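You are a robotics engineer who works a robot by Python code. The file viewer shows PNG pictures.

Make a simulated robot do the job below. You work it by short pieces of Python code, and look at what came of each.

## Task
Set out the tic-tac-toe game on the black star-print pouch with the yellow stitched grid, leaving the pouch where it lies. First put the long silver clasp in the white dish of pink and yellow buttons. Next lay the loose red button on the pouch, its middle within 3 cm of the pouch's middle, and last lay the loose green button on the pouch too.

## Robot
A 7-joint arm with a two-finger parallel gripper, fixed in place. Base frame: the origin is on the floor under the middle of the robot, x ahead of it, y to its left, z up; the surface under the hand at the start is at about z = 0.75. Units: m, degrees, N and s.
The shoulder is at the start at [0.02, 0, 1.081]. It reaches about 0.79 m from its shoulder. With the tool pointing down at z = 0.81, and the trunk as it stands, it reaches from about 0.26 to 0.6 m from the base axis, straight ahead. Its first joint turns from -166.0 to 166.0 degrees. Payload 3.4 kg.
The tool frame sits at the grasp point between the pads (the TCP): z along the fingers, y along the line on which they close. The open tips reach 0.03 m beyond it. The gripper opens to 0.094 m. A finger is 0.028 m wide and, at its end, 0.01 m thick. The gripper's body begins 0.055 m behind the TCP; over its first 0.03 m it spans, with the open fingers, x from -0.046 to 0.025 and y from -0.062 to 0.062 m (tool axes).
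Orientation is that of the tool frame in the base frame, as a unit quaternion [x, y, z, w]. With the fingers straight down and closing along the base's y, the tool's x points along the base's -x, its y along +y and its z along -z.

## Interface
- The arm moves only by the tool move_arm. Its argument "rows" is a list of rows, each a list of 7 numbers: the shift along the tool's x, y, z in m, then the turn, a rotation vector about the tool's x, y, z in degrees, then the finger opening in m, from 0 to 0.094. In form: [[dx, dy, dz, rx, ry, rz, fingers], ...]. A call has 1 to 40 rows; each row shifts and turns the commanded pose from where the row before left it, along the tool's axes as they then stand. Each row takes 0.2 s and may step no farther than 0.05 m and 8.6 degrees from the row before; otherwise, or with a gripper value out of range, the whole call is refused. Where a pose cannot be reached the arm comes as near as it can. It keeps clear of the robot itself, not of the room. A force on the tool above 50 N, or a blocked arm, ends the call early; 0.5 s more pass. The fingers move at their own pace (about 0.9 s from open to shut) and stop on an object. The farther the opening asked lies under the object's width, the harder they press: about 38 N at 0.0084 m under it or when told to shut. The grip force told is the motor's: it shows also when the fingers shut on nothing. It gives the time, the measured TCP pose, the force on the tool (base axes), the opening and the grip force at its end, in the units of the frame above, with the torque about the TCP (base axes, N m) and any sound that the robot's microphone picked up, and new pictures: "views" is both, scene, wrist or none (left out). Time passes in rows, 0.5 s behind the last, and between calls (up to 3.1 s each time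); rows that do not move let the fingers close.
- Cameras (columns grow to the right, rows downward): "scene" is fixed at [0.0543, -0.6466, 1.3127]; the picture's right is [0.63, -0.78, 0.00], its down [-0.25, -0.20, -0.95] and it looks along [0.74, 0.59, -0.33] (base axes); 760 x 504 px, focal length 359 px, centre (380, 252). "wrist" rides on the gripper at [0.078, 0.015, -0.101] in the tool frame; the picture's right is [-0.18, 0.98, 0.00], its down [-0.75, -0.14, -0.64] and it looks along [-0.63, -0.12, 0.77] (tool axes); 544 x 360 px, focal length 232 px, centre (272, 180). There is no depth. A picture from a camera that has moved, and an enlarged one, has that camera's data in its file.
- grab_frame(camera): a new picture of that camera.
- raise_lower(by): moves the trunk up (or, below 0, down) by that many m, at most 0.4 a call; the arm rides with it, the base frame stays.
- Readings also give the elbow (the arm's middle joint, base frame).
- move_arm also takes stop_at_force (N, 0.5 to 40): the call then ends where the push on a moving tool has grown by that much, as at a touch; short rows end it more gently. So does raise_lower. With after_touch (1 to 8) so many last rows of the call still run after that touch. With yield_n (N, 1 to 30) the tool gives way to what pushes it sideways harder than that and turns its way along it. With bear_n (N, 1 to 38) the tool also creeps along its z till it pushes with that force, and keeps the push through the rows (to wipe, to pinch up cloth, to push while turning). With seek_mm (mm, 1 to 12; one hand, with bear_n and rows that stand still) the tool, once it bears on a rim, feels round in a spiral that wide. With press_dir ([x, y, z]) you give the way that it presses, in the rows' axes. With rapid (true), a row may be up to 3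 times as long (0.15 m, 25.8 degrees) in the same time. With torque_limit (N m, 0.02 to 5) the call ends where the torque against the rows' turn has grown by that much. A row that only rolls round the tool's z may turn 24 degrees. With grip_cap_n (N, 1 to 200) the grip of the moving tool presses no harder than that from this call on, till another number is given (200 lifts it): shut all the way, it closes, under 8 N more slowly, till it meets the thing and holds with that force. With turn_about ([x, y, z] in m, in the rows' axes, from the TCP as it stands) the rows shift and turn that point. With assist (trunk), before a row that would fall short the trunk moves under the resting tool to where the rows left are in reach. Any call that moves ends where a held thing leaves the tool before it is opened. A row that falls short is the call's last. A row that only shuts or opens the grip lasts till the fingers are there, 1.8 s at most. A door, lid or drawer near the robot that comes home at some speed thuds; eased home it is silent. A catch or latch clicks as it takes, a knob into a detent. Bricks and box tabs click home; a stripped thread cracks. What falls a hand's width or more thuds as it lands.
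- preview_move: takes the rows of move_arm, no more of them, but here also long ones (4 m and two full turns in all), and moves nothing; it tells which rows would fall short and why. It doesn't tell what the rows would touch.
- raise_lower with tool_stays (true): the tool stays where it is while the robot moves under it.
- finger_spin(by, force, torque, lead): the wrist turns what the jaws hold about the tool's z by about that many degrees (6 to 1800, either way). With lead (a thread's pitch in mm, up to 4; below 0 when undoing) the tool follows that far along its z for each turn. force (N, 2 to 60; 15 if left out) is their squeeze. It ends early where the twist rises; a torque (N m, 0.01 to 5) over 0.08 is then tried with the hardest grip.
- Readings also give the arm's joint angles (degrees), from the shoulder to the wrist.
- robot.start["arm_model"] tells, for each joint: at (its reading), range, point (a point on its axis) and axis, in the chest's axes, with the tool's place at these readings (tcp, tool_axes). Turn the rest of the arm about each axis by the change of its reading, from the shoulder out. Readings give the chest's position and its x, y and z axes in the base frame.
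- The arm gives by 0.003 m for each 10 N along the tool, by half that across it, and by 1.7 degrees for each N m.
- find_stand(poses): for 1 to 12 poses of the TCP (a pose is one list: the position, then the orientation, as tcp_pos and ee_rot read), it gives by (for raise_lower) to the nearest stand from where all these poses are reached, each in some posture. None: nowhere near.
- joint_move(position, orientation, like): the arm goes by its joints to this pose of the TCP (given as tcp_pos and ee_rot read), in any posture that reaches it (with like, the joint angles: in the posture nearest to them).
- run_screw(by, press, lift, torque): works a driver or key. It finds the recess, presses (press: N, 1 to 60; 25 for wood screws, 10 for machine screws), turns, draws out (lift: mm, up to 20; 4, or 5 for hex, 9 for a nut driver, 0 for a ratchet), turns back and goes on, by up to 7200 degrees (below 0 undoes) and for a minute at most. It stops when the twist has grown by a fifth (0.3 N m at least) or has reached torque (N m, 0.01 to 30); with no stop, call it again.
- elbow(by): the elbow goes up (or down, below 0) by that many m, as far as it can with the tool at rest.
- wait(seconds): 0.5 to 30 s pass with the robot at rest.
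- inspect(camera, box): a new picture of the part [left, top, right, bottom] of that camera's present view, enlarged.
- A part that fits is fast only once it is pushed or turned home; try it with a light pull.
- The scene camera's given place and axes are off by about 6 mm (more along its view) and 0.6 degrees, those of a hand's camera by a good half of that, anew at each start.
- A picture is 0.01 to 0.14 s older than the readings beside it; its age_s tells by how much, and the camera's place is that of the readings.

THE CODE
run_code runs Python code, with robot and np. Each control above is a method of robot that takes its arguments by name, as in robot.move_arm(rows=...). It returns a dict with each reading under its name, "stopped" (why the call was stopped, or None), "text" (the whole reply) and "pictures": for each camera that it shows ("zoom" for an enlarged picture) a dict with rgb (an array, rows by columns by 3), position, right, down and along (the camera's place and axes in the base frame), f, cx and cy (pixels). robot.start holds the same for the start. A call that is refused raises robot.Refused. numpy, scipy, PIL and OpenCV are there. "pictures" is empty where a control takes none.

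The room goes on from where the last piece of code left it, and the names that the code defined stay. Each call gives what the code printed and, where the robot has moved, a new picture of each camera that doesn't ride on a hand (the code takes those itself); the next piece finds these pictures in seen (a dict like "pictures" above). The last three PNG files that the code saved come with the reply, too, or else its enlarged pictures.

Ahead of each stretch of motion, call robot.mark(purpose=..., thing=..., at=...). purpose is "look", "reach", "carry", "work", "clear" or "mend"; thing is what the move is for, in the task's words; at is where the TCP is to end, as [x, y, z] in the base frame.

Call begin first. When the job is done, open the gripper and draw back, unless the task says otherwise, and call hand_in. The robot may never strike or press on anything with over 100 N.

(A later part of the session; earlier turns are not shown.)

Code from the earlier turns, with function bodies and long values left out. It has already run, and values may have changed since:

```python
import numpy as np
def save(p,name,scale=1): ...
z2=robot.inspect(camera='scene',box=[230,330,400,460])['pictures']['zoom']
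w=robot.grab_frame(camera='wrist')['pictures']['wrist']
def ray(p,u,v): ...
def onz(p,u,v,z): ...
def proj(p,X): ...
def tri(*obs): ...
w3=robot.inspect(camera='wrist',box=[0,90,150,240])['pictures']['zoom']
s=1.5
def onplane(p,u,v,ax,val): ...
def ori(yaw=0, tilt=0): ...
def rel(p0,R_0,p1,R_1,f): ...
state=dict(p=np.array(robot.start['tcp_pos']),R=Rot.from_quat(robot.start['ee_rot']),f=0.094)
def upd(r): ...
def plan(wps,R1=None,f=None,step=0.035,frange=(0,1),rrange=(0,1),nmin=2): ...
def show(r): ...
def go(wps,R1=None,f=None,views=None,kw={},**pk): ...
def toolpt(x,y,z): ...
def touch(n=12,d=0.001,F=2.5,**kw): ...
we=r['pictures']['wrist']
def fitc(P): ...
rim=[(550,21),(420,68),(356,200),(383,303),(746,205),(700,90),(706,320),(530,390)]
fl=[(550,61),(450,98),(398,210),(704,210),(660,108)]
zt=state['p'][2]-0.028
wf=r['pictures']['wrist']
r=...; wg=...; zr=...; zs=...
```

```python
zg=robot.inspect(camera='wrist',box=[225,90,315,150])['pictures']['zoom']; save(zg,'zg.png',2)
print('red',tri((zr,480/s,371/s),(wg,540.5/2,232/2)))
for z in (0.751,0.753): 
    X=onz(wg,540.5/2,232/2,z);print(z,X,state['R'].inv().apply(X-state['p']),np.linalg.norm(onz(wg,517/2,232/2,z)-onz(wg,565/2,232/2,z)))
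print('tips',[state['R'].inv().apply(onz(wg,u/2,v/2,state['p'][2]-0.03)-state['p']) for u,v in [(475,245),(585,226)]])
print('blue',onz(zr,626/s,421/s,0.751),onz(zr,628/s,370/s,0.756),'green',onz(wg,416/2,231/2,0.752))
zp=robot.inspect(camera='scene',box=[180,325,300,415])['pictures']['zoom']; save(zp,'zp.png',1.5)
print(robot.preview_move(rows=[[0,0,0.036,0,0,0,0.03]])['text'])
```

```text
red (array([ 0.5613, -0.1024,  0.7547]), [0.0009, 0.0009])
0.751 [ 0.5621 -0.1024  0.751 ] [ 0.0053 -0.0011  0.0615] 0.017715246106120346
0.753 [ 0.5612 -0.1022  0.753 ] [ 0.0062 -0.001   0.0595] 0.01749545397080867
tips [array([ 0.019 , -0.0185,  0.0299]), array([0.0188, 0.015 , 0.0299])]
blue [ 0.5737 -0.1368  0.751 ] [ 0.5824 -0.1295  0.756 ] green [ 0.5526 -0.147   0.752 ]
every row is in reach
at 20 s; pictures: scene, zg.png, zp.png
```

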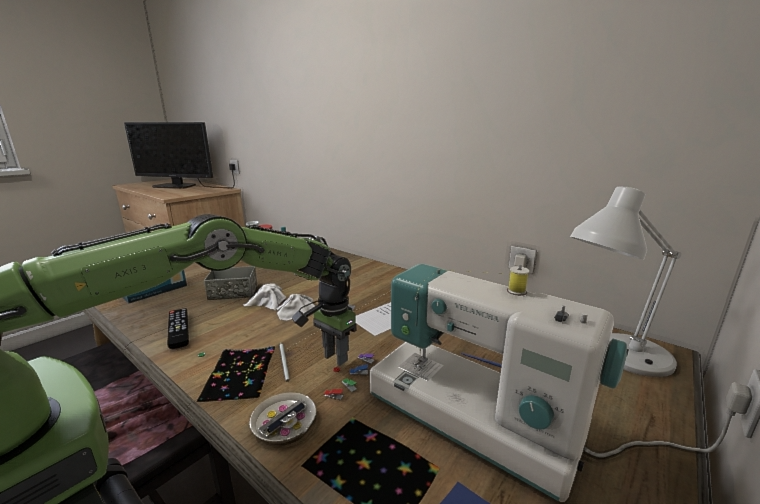

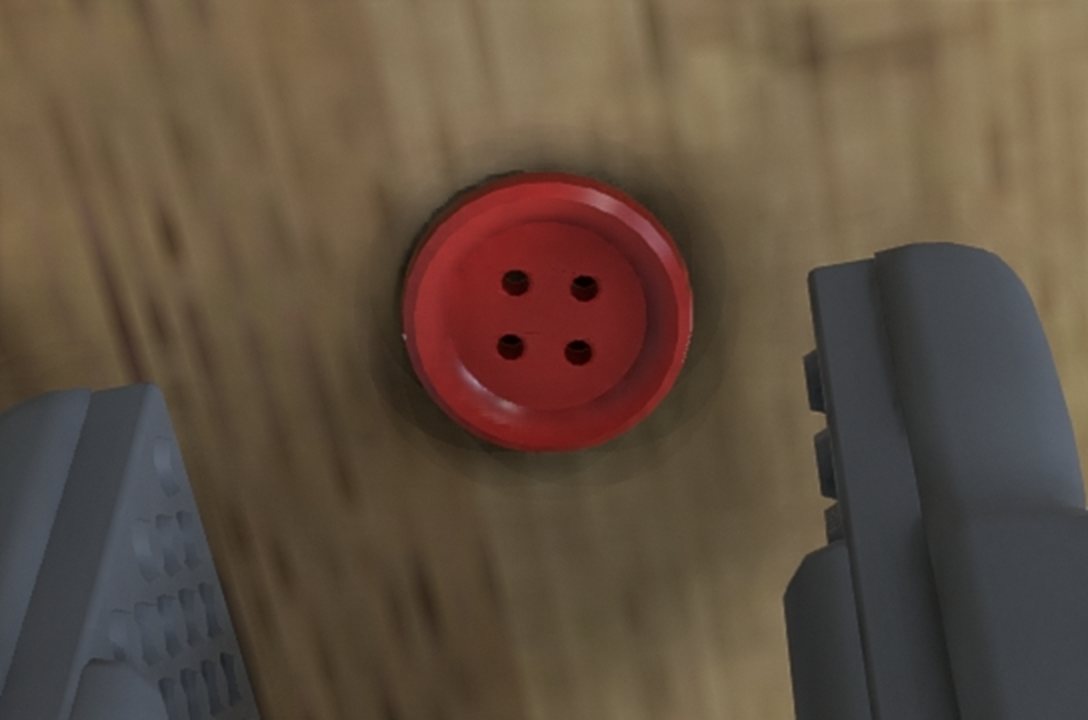

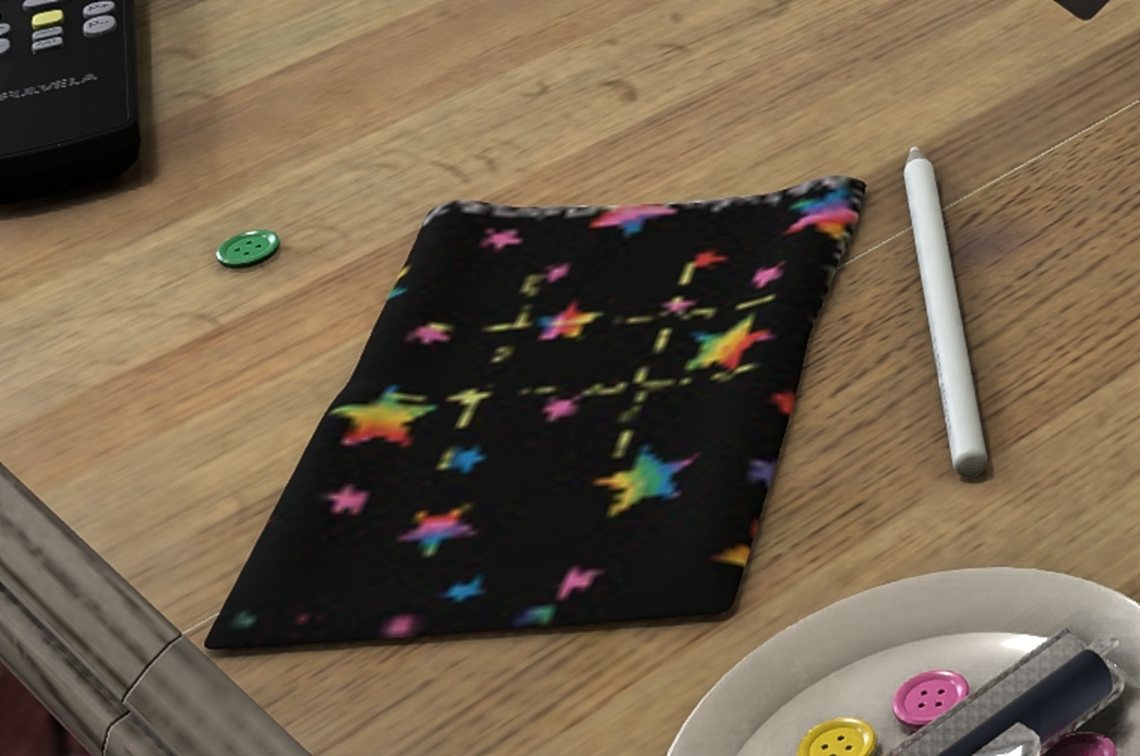

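```python
robot.mark(purpose='reach',thing='loose red button',at=[0.566,-0.101,0.78])
r=go([[0.566,-0.1008,0.786]],ori(),0.028,step=0.012)
r=touch(14,d=0.0009,F=2.0,views='wrist')
wh=r['pictures']['wrist']
zg=robot.inspect(camera='wrist',box=[215,90,325,170])['pictures']['zoom']; save(zg,'zg.png',2)
zr=robot.inspect(camera='scene',box=[310,345,376,395])['pictures']['zoom']; save(zr,'zr.png',1.5)
```

```text
{'stopped': None, 'time': 21.4, 'tcp_pos': [0.5656, -0.1017, 0.7852], 'ee_rot': [0.001, 1.0, -0.002, -0.002], 'ft_force': [-0.1, -0.5, -1.0], 'wrist_torque': [0.0, 0.0, -0.04], 'width': 0.0287, 'grip_force': 0.0, 'joint angles': [9.7, 79.2, -7.2, 45.0, -12.2, 55.4, -0.8]}
{'stopped': "stopped in row 9: the force on the tool changed by as much as was asked; the commanded pose now lies on the row's line, as far along as the tool got", 'time': 23.6, 'tcp_pos': [0.5644, -0.1014, 0.7803], 'ee_rot': [0.001, 1.0, -0.001, -0.002], 'ft_force': [0.9, -1.1, 1.1], 'wrist_torque': [0.01, -0.03, -0.05], 'width': 0.0285, 'grip_force': 0.0, 'joint angles': [9.6, 79.9, -7.1, 44.6, -12.0, 55.1, -0.8]}
at 24 s; pictures: scene, zg.png, zr.png
```

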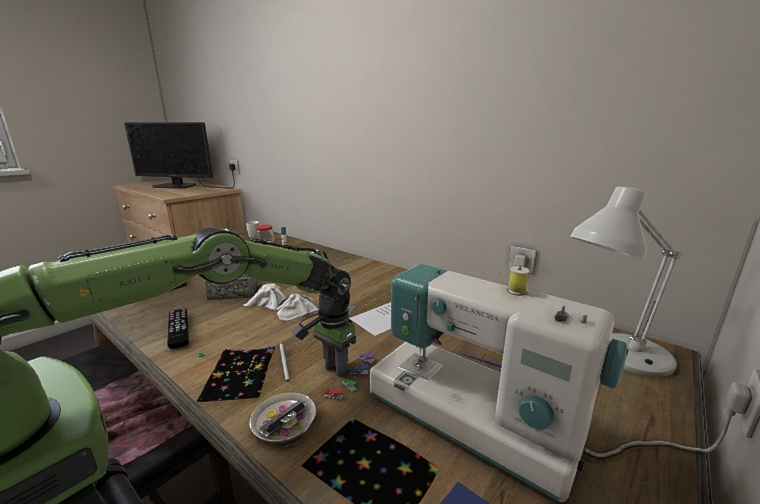

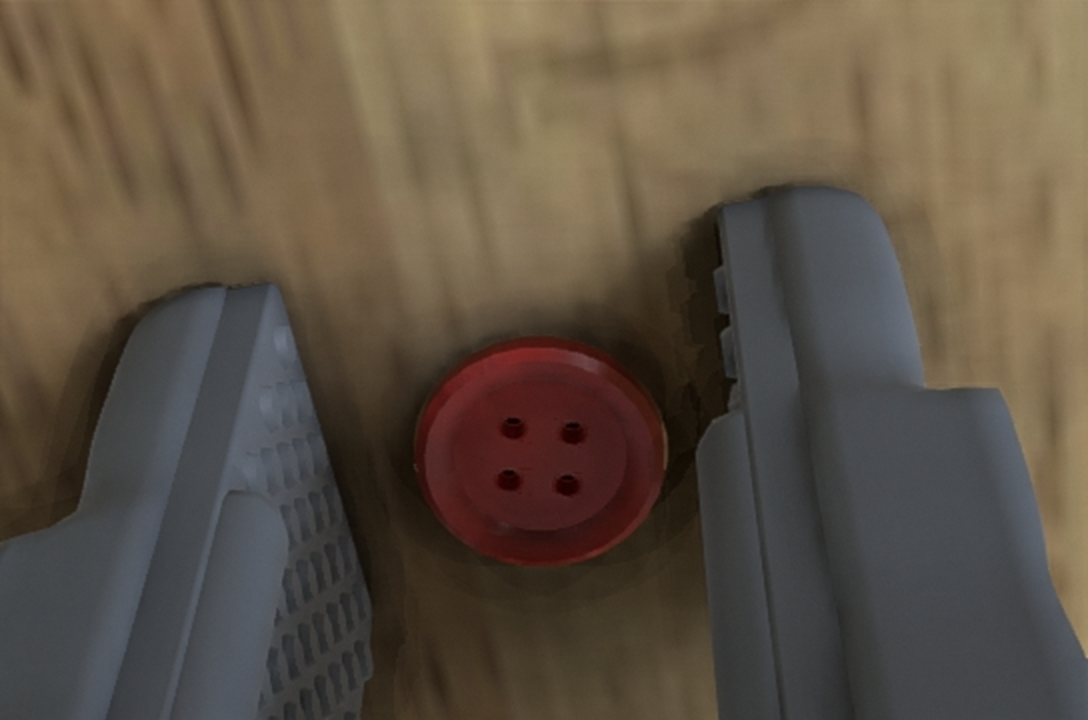

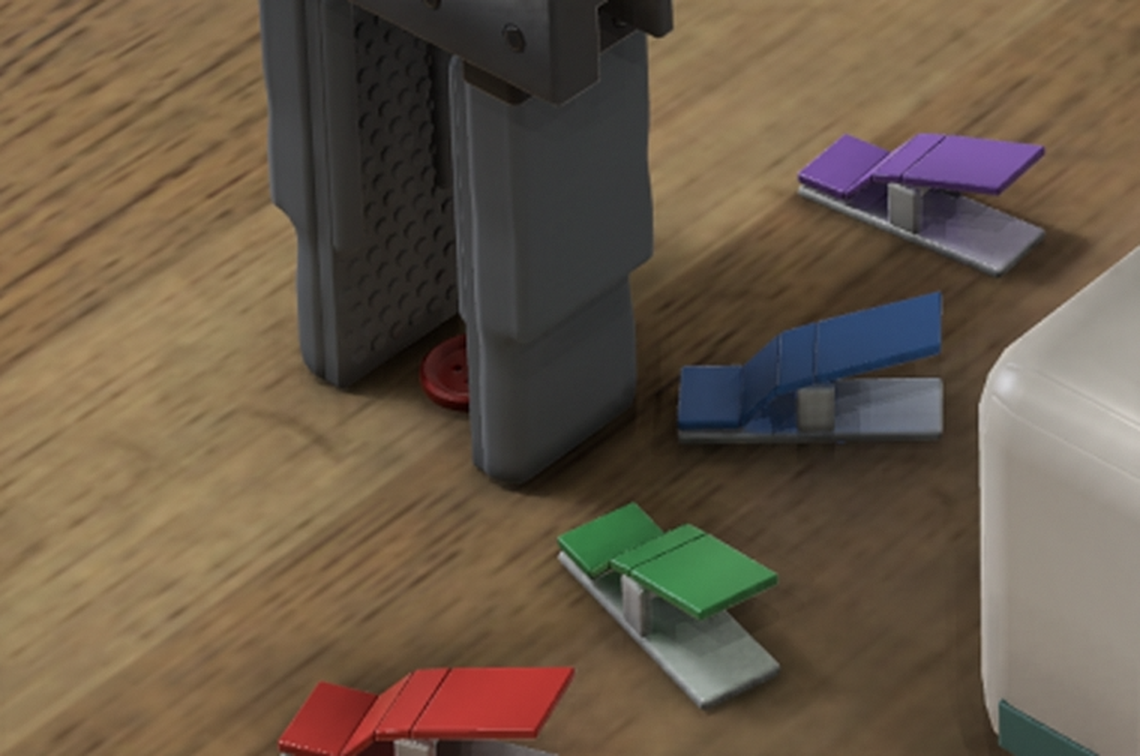

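```python
r=robot.move_arm(rows=[[0,0,-0.0003,0,0,0,0.028],[0,0,0,0,0,0,0.0],[0,0,0,0,0,0,0.0]],grip_cap_n=12);upd(r);state['f']=0.0;show(r)
zg=robot.inspect(camera='wrist',box=[215,90,325,170])['pictures']['zoom']; save(zg,'zg.png',2)
C=[onz(zp,u/s,v/s,0.753) for u,v in [(205,648),(735,612),(866,181),(440,203)]];print(C,np.mean(C,0))
G=[onz(zp,u/s,v/s,0.755) for u,v in [(522,326),(670,315),(640,383),(472,399)]];print(G,np.mean(G,0))
```

```text
{'stopped': None, 'time': 25.3, 'tcp_pos': [0.5648, -0.1013, 0.7806], 'ee_rot': [0.001, 1.0, -0.001, -0.002], 'ft_force': [0.5, 0.7, 0.0], 'wrist_torque': [0.02, -0.03, -0.04], 'width': 0.0171, 'grip_force': 10.0, 'joint angles': [9.7, 79.8, -7.1, 44.8, -12.1, 55.1, -0.8]}
[array([0.2955, 0.0554, 0.753 ]), array([ 0.3884, -0.0395,  0.753 ]), array([0.5286, 0.0985, 0.753 ]), array([0.4362, 0.194 , 0.753 ])] [0.4122 0.0771 0.753 ]
[array([0.4172, 0.1125, 0.755 ]), array([0.4478, 0.0829, 0.755 ]), array([0.4242, 0.0613, 0.755 ]), array([0.39  , 0.0925, 0.755 ])] [0.4198 0.0873 0.755 ]
at 25 s; pictures: scene, zg.png
```

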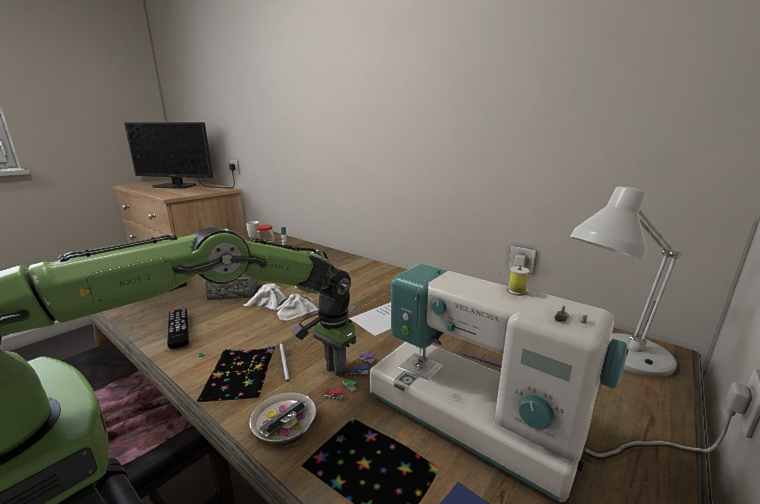

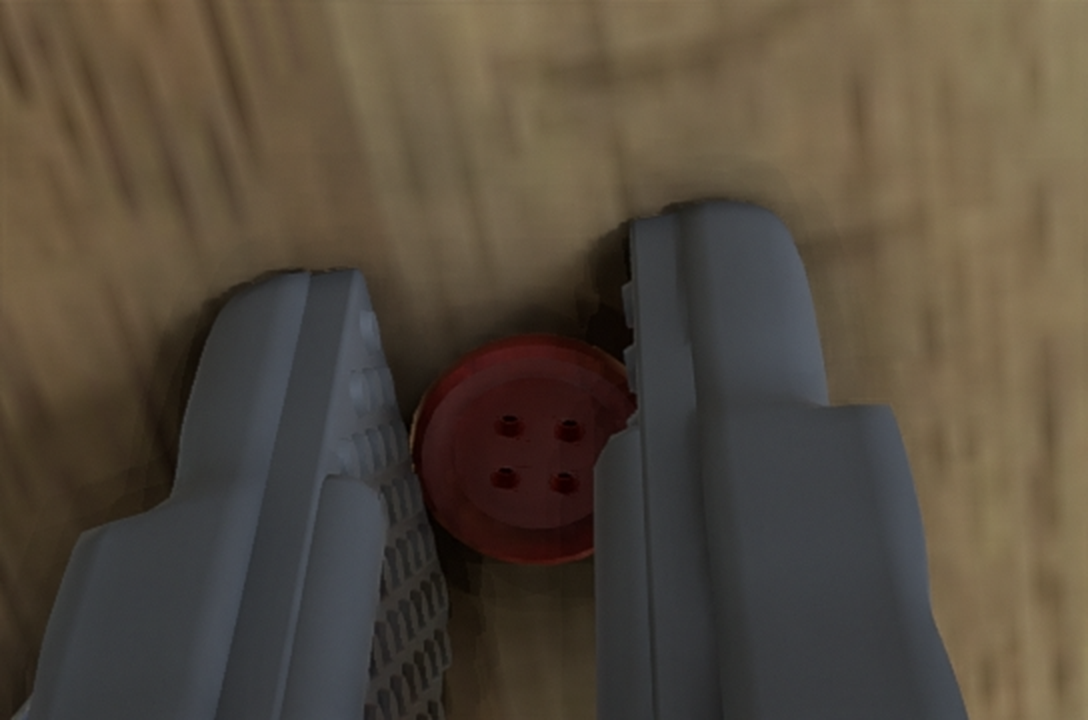

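```python
robot.mark(purpose='carry',thing='loose red button',at=[0.418,0.081,0.784])
r=go([[0.564,-0.101,0.80],[0.548,-0.08,0.825],[0.44,0.055,0.825],[0.418,0.081,0.80]],ori(),step=0.028,views='wrist')
wi=r['pictures']['wrist'];save(wi,'wi.png',2)
zp2=robot.inspect(camera='scene',box=[195,335,285,405])['pictures']['zoom']; save(zp2,'zp.png',1.5)
```

```text
{'stopped': None, 'time': 28.3, 'tcp_pos': [0.4184, 0.0833, 0.7984], 'ee_rot': [0.002, 1.0, 0.001, 0.0], 'ft_force': [-0.7, 0.4, -0.2], 'wrist_torque': [-0.01, 0.01, 0.02], 'width': 0.0169, 'grip_force': 10.3, 'joint angles': [-13.8, 55.5, -4.0, 104.6, -3.6, 19.9, 13.0]}
at 28 s; pictures: scene, wi.png, zp.png
```

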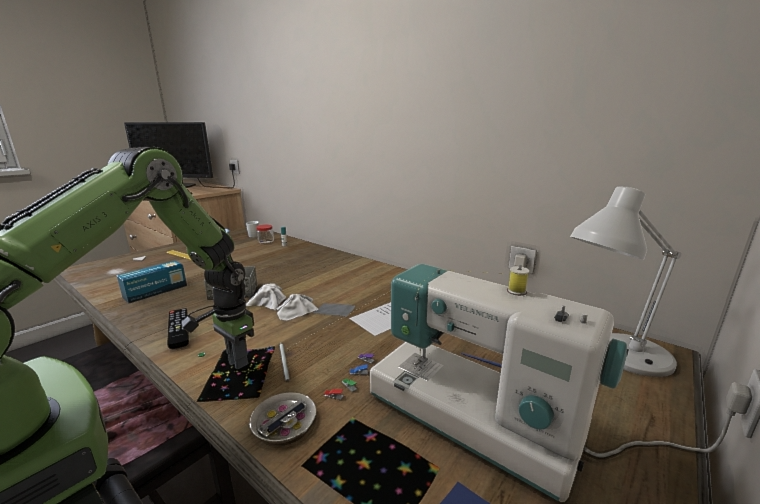

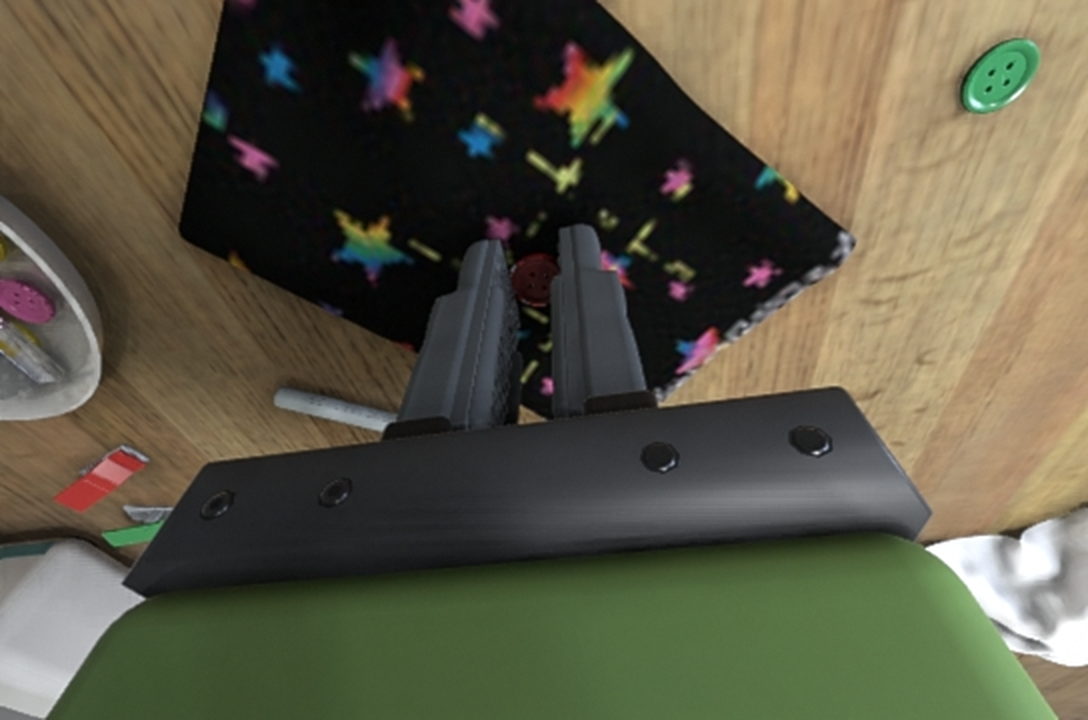

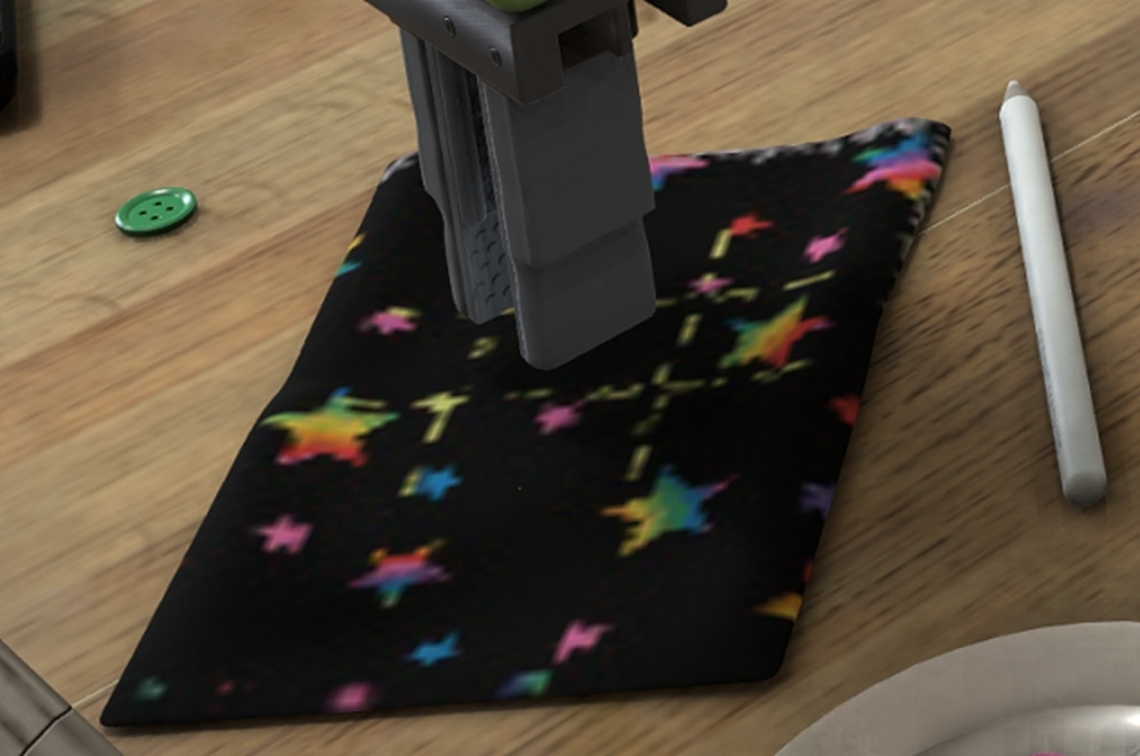

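```python
robot.mark(purpose='carry',thing='loose red button',at=[0.418,0.082,0.7832])
r=go([[0.418,0.0825,0.7832]],ori(),step=0.003,kw=dict(stop_at_force=2.5),views='wrist')
wj=r['pictures']['wrist'];save(wj,'wi.png',2)
zp2=robot.inspect(camera='scene',box=[205,340,275,395])['pictures']['zoom']; save(zp2,'zp.png',1.5)
```

```text
{'stopped': None, 'time': 30.1, 'tcp_pos': [0.4165, 0.0808, 0.7845], 'ee_rot': [-0.001, 1.0, -0.003, -0.001], 'ft_force': [0.2, 0.0, 0.5], 'wrist_torque': [-0.03, -0.03, 0.01], 'width': 0.0169, 'grip_force': 9.8, 'joint angles': [-13.9, 57.8, -4.0, 104.0, -3.4, 18.2, 12.7]}
at 30 s; pictures: scene, wi.png, zp.png
```

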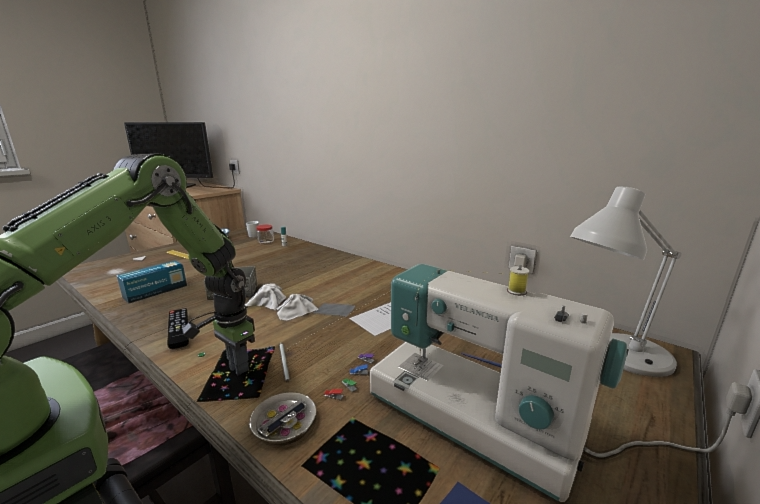

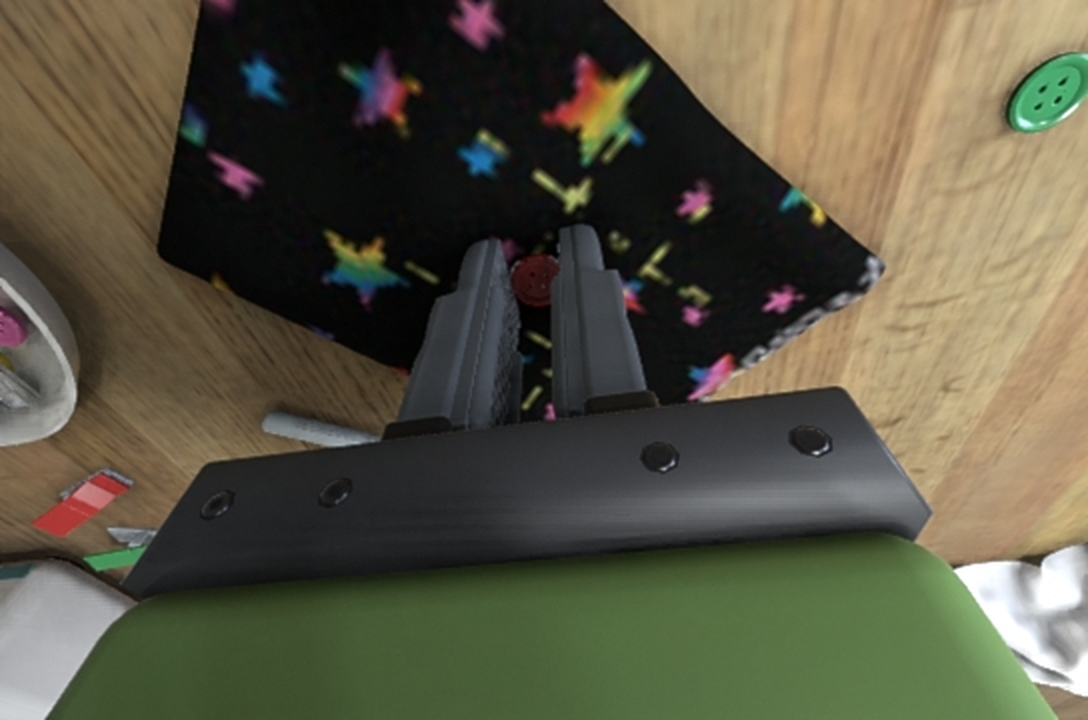

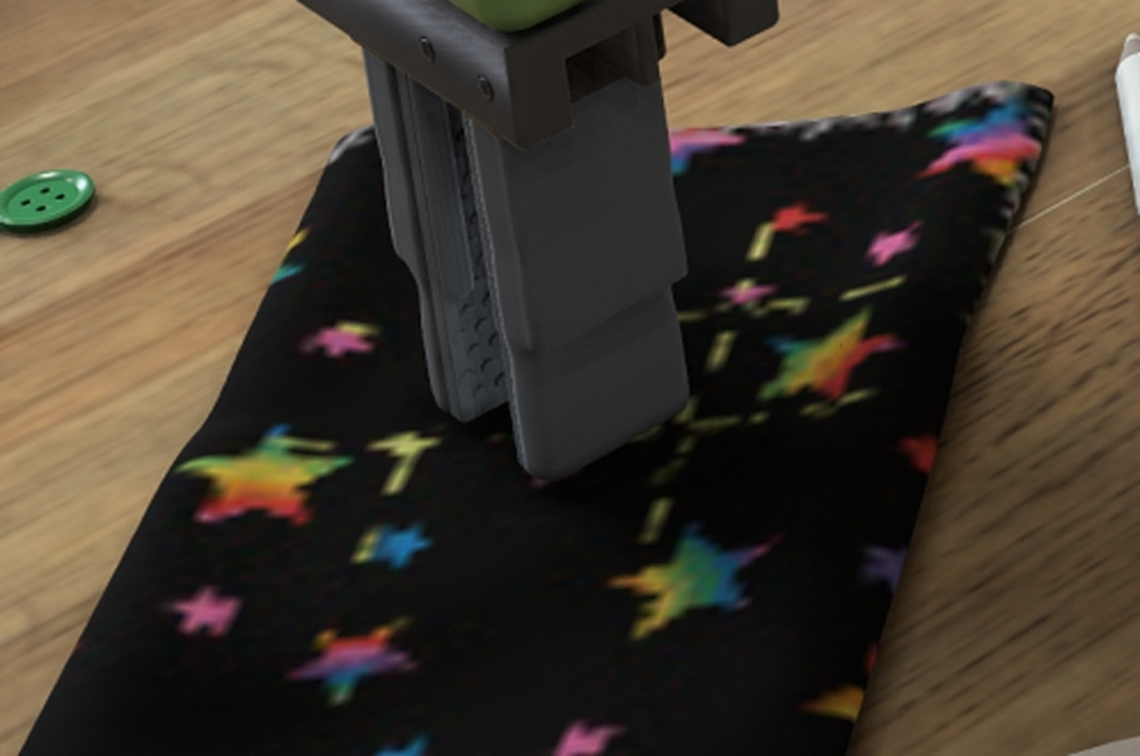

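```python
print('remote',onz(w,628/2,200/2,0.76),onz(w,650/2,140/2,0.76))
robot.mark(purpose='clear',thing='loose red button',at=[0.4165,0.081,0.81])
r=robot.move_arm(rows=[[0,0,0,0,0,0,0.028],[0,0,0,0,0,0,0.028]]);upd(r);state['f']=0.028;show(r)
if r['width']>0.024:
    robot.mark(purpose='reach',thing='loose green button',at=[0.388,0.216,0.78])
    r=go([[0.4165,0.081,0.803],[0.412,0.10,0.822],[0.392,0.195,0.822],[0.388,0.216,0.805]],ori(),0.03,step=0.026,views='wrist')
    wk=r['pictures']['wrist'];save(wk,'wk.png',2)
    zp3=robot.inspect(camera='scene',box=[180,325,300,415])['pictures']['zoom']; save(zp3,'zp.png',1.5)
```

```text
remote [0.3775 0.2844 0.76  ] [0.342  0.3005 0.76  ]
{'stopped': None, 'time': 31.1, 'tcp_pos': [0.4177, 0.0814, 0.7836], 'ee_rot': [-0.001, 1.0, -0.003, -0.001], 'ft_force': [-0.3, 0.3, -0.2], 'wrist_torque': [0.02, 0.02, 0.01], 'width': 0.0279, 'grip_force': 0.1, 'joint angles': [-13.8, 57.9, -4.1, 103.8, -3.4, 18.4, 12.6]}
{'stopped': None, 'time': 33.6, 'tcp_pos': [0.3859, 0.2171, 0.8047], 'ee_rot': [0.0, 1.0, 0.003, 0.003], 'ft_force': [0.8, 0.2, 0.4], 'wrist_torque': [-0.02, 0.01, 0.03], 'width': 0.0296, 'grip_force': 0.0, 'joint angles': [-28.5, 56.0, 3.7, 100.2, 3.3, 23.4, 29.2]}
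at 34 s; pictures: scene, wk.png, zp.png
```

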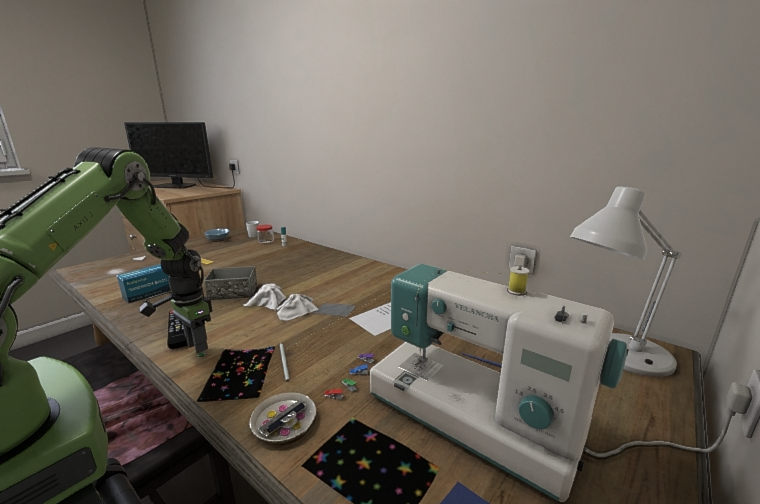

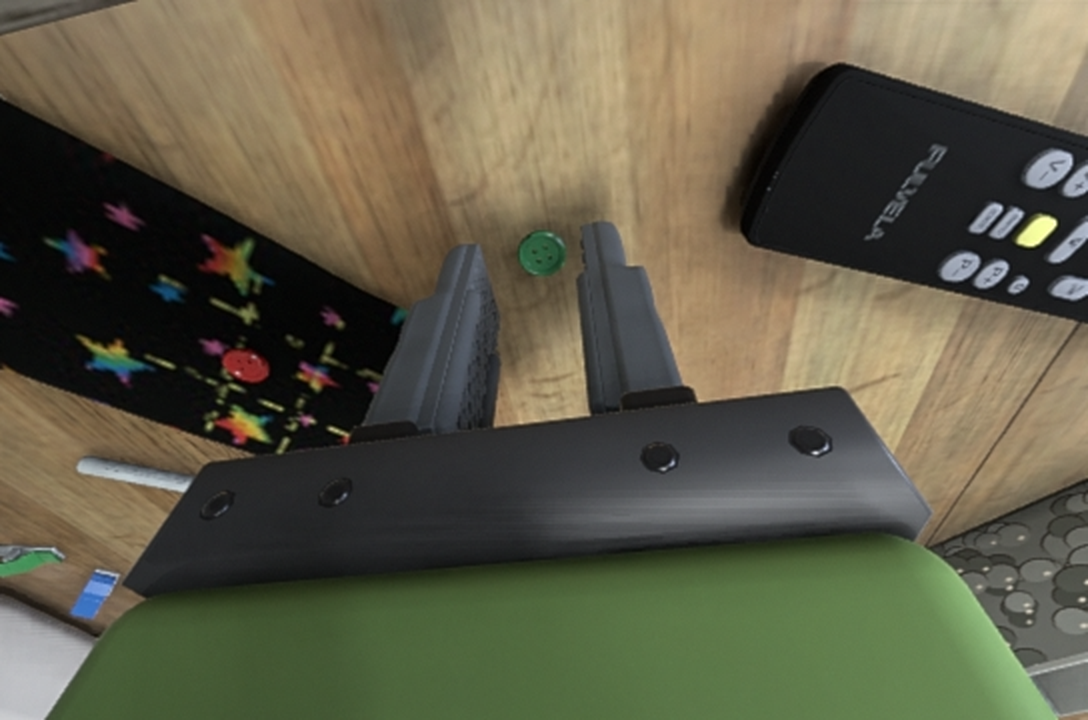

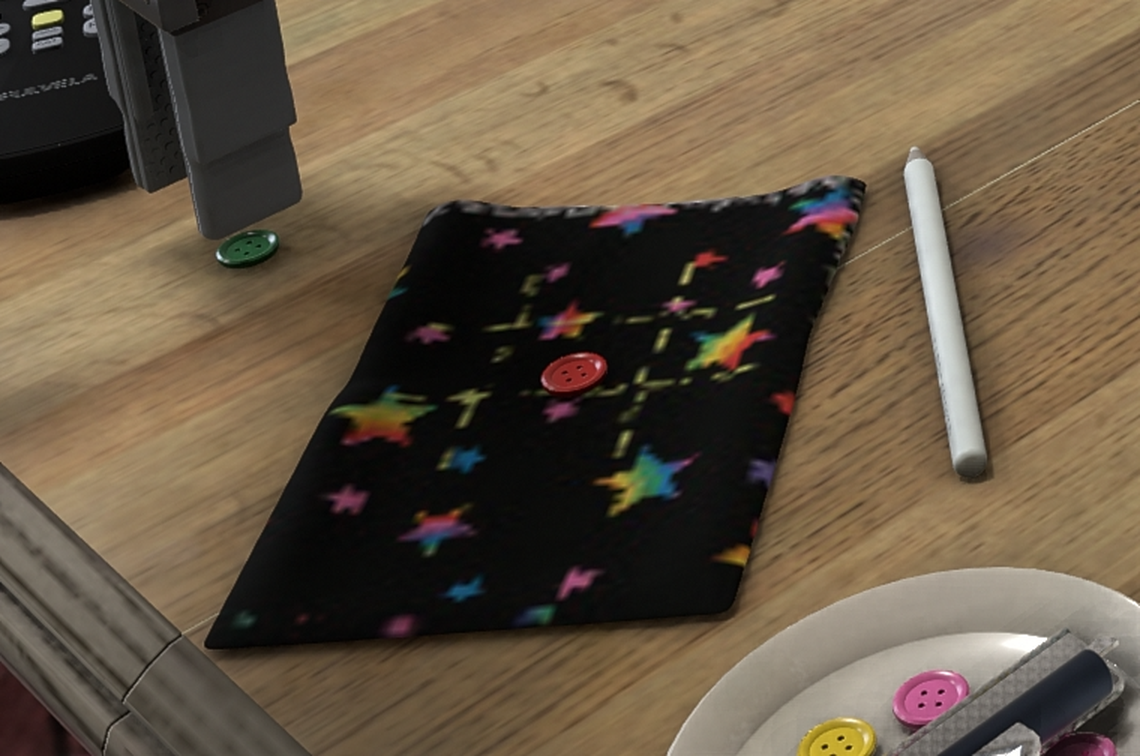

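```python
Xg=onz(wk,541.5/2,253/2,0.753);print(Xg,state['R'].inv().apply(Xg-state['p']))
print('red',tri((zp3,574/s,372/s),(wk,245/2,366/2)))
print('cell',onz(zp3,612/s,283/s,0.755))
tgt=[Xg[0]+0.004,Xg[1]+0.0015]
robot.mark(purpose='reach',thing='loose green button',at=[tgt[0],tgt[1],0.78])
r=go([[tgt[0],tgt[1],0.7845]],ori(),0.03,step=0.012)
r=touch(12,d=0.0009,F=2.0)
zg=robot.inspect(camera='wrist',box=[215,90,325,170])['pictures']['zoom']; save(zg,'zg.png',2)
```

```text
[0.3845 0.2148 0.753 ] [ 0.0018 -0.0026  0.0517]
red (array([0.4133, 0.0794, 0.7553]), [0.0013, 0.0013])
cell [0.4457 0.1107 0.755 ]
{'stopped': None, 'time': 34.6, 'tcp_pos': [0.3885, 0.2154, 0.784], 'ee_rot': [0.0, 1.0, -0.001, -0.002], 'ft_force': [-0.4, -0.2, 0.1], 'wrist_torque': [0.0, 0.01, -0.01], 'width': 0.0296, 'grip_force': 0.1, 'joint angles': [-28.4, 59.3, 3.5, 97.9, 3.3, 22.9, 28.9]}
{'stopped': "stopped in row 9: the force on the tool changed by as much as was asked; the commanded pose now lies on the row's line, as far along as the tool got", 'time': 36.9, 'tcp_pos': [0.3895, 0.2167, 0.7802], 'ee_rot': [0.0, 1.0, 0.0, -0.001], 'ft_force': [0.2, -0.6, 1.9], 'wrist_torque': [0.01, -0.01, 0.0], 'width': 0.0296, 'grip_force': 0.2, 'joint angles': [-28.3, 60.2, 3.5, 97.3, 3.3, 22.5, 28.8]}
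at 37 s; pictures: scene, zg.png
```

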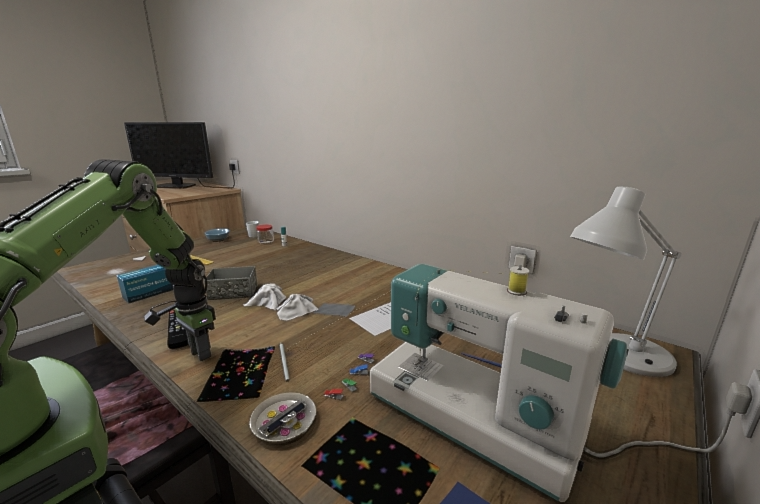

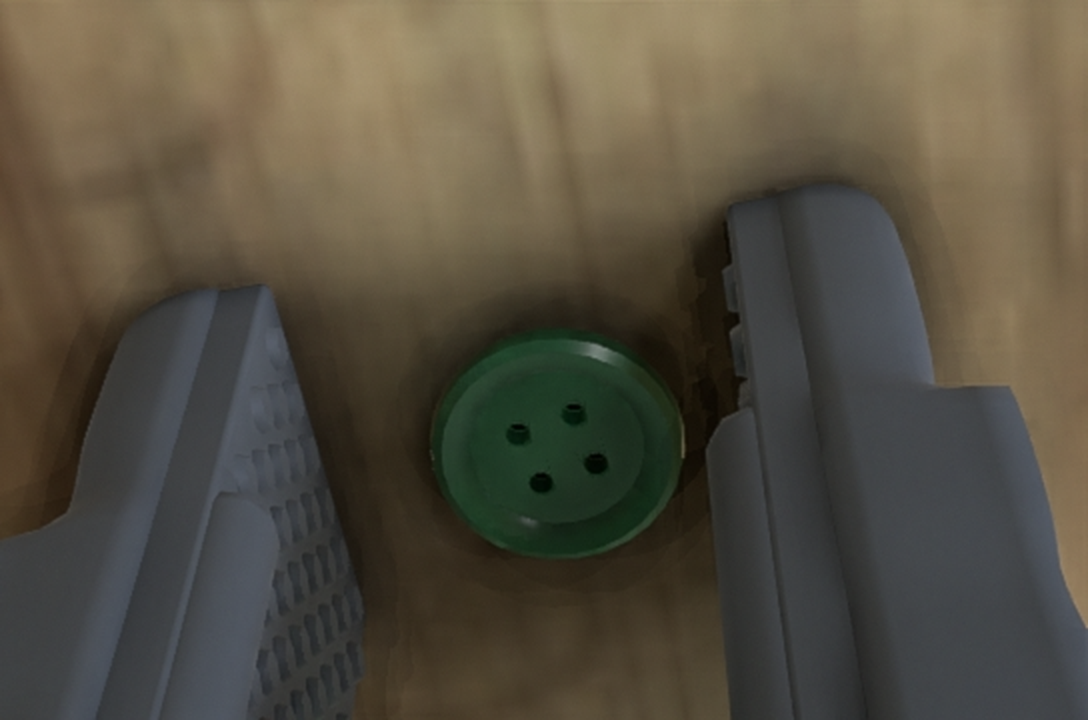

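```python
r=robot.move_arm(rows=[[0,0,-0.0004,0,0,0,0.03],[0,0,0,0,0,0,0.0],[0,0,0,0,0,0,0.0]],grip_cap_n=12);upd(r);state['f']=0.0;show(r)
if 0.014<r['width']<0.02:
    robot.mark(purpose='carry',thing='loose green button',at=[0.449,0.112,0.784])
    r=go([[0.390,0.216,0.798],[0.399,0.20,0.816],[0.44,0.128,0.816],[0.449,0.112,0.798]],ori(),step=0.022,views='wrist')
    wl=r['pictures']['wrist'];save(wl,'wl.png',2)
    zp4=robot.inspect(camera='scene',box=[195,330,285,400])['pictures']['zoom']; save(zp4,'zp.png',1.5)
```

```text
{'stopped': None, 'time': 38.8, 'tcp_pos': [0.3897, 0.2171, 0.7803], 'ee_rot': [0.0, 1.0, -0.002, -0.002], 'ft_force': [-0.6, -1.1, 0.4], 'wrist_torque': [0.01, 0.01, 0.04], 'width': 0.0169, 'grip_force': 10.5, 'joint angles': [-28.4, 60.3, 3.5, 97.1, 3.4, 22.9, 28.8]}
{'stopped': None, 'time': 41.1, 'tcp_pos': [0.4487, 0.1104, 0.7978], 'ee_rot': [0.0, 1.0, 0.0, 0.0], 'ft_force': [0.4, 0.0, -0.8], 'wrist_torque': [0.0, 0.0, 0.01], 'width': 0.0169, 'grip_force': 10.4, 'joint angles': [-15.5, 58.8, -2.3, 94.2, -2.2, 26.9, 15.2]}
at 41 s; pictures: scene, wl.png, zp.png
```

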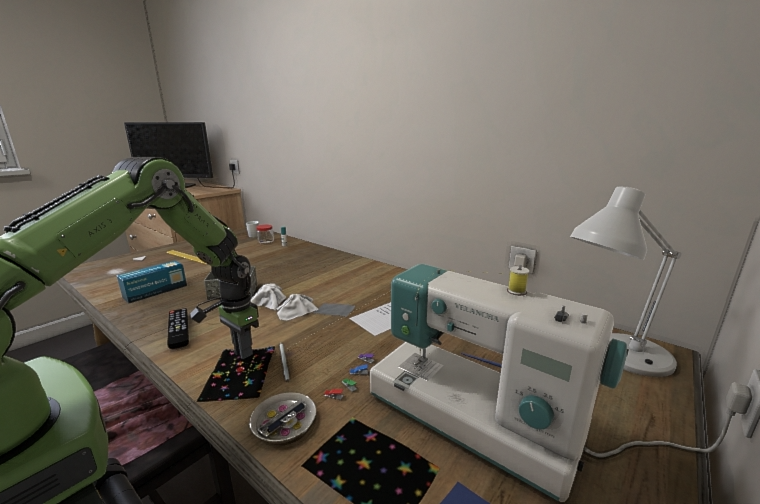

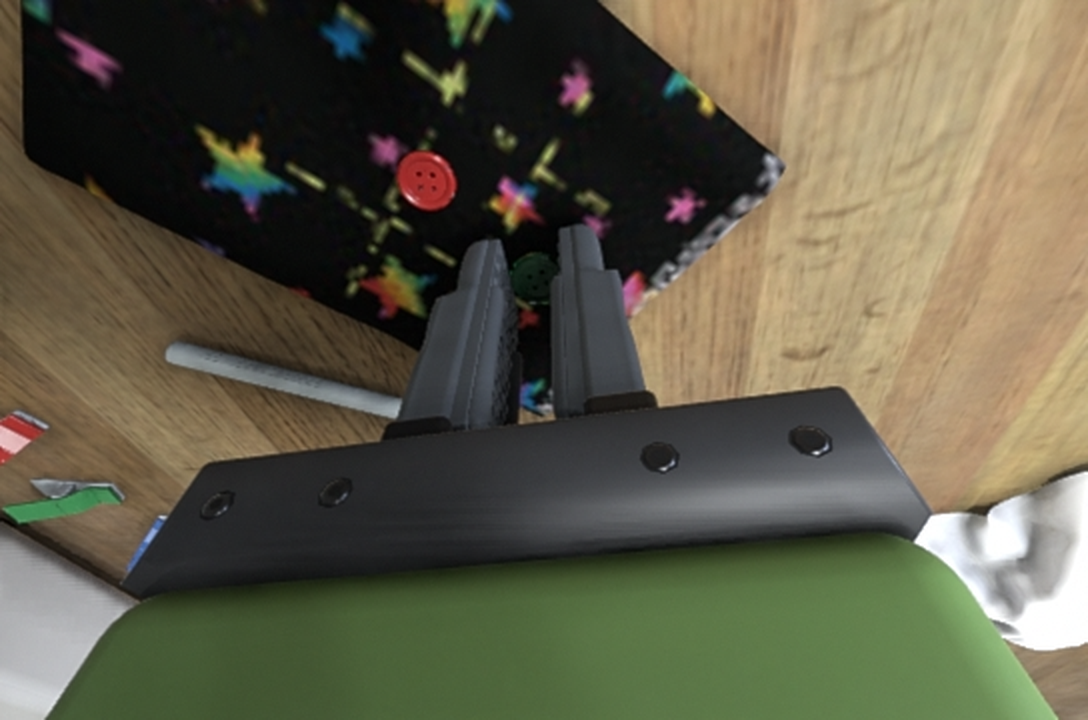

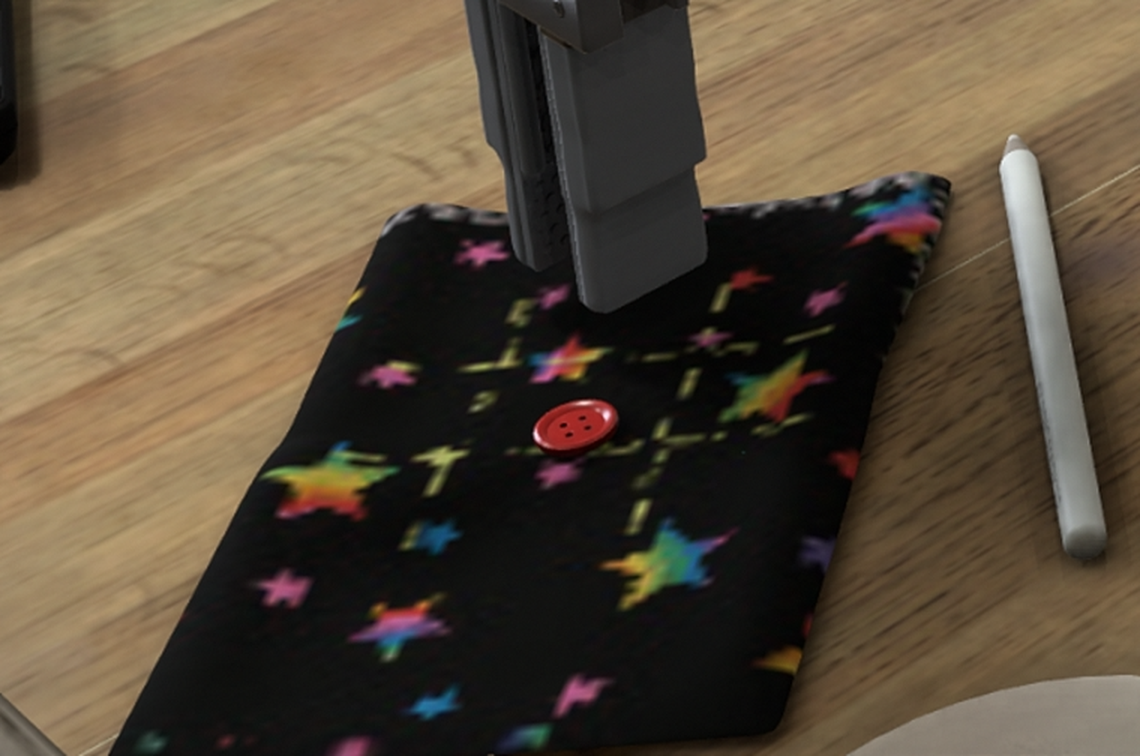

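```python
robot.mark(purpose='carry',thing='loose green button',at=[0.449,0.111,0.7838])
r=go([[0.449,0.111,0.7838]],ori(),step=0.003,kw=dict(stop_at_force=2.5))
if r['tcp_pos'][2]<0.787:
    robot.mark(purpose='clear',thing='loose green button',at=[0.41,0.16,0.92])
    r=robot.move_arm(rows=[[0,0,0,0,0,0,0.028],[0,0,0,0,0,0,0.028]]);upd(r);state['f']=0.028;show(r)
    if r['width']>0.024:
        p=state['p']
        r=go([[p[0],p[1],0.815],[0.41,0.16,0.92]],ori(),0.094,frange=(0.25,0.95),step=0.028,views='wrist')
        wm=r['pictures']['wrist'];save(wm,'wm.png',2)
        zf=robot.inspect(camera='scene',box=[180,325,300,415])['pictures']['zoom']; save(zf,'zf.png',1.5)
        zf2=robot.inspect(camera='scene',box=[230,330,400,460])['pictures']['zoom']; save(zf2,'zf2.png')
```

```text
{'stopped': None, 'time': 42.8, 'tcp_pos': [0.4501, 0.1106, 0.7839], 'ee_rot': [0.0, 1.0, 0.0, 0.0], 'ft_force': [0.1, 0.0, -0.1], 'wrist_torque': [-0.01, 0.01, -0.01], 'width': 0.0169, 'grip_force': 11.3, 'joint angles': [-15.4, 60.9, -2.2, 93.2, -2.2, 25.7, 15.2]}
{'stopped': None, 'time': 43.8, 'tcp_pos': [0.4501, 0.1109, 0.7834], 'ee_rot': [0.0, 1.0, -0.001, 0.0], 'ft_force': [0.2, -0.8, 0.4], 'wrist_torque': [-0.01, -0.01, 0.01], 'width': 0.0279, 'grip_force': 0.1, 'joint angles': [-15.5, 61.0, -2.2, 93.1, -2.1, 25.8, 15.3]}
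{'stopped': None, 'time': 45.9, 'tcp_pos': [0.4105, 0.1594, 0.9206], 'ee_rot': [0.0, 1.0, 0.002, 0.001], 'ft_force': [0.3, 0.5, 0.0], 'wrist_torque': [0.01, 0.02, 0.0], 'width': 0.094, 'grip_force': 0.0, 'joint angles': [-21.4, 39.6, 1.2, 101.9, 0.7, 38.3, 21.9]}
at 46 s; pictures: scene, wm.png, zf.png, zf2.png
```

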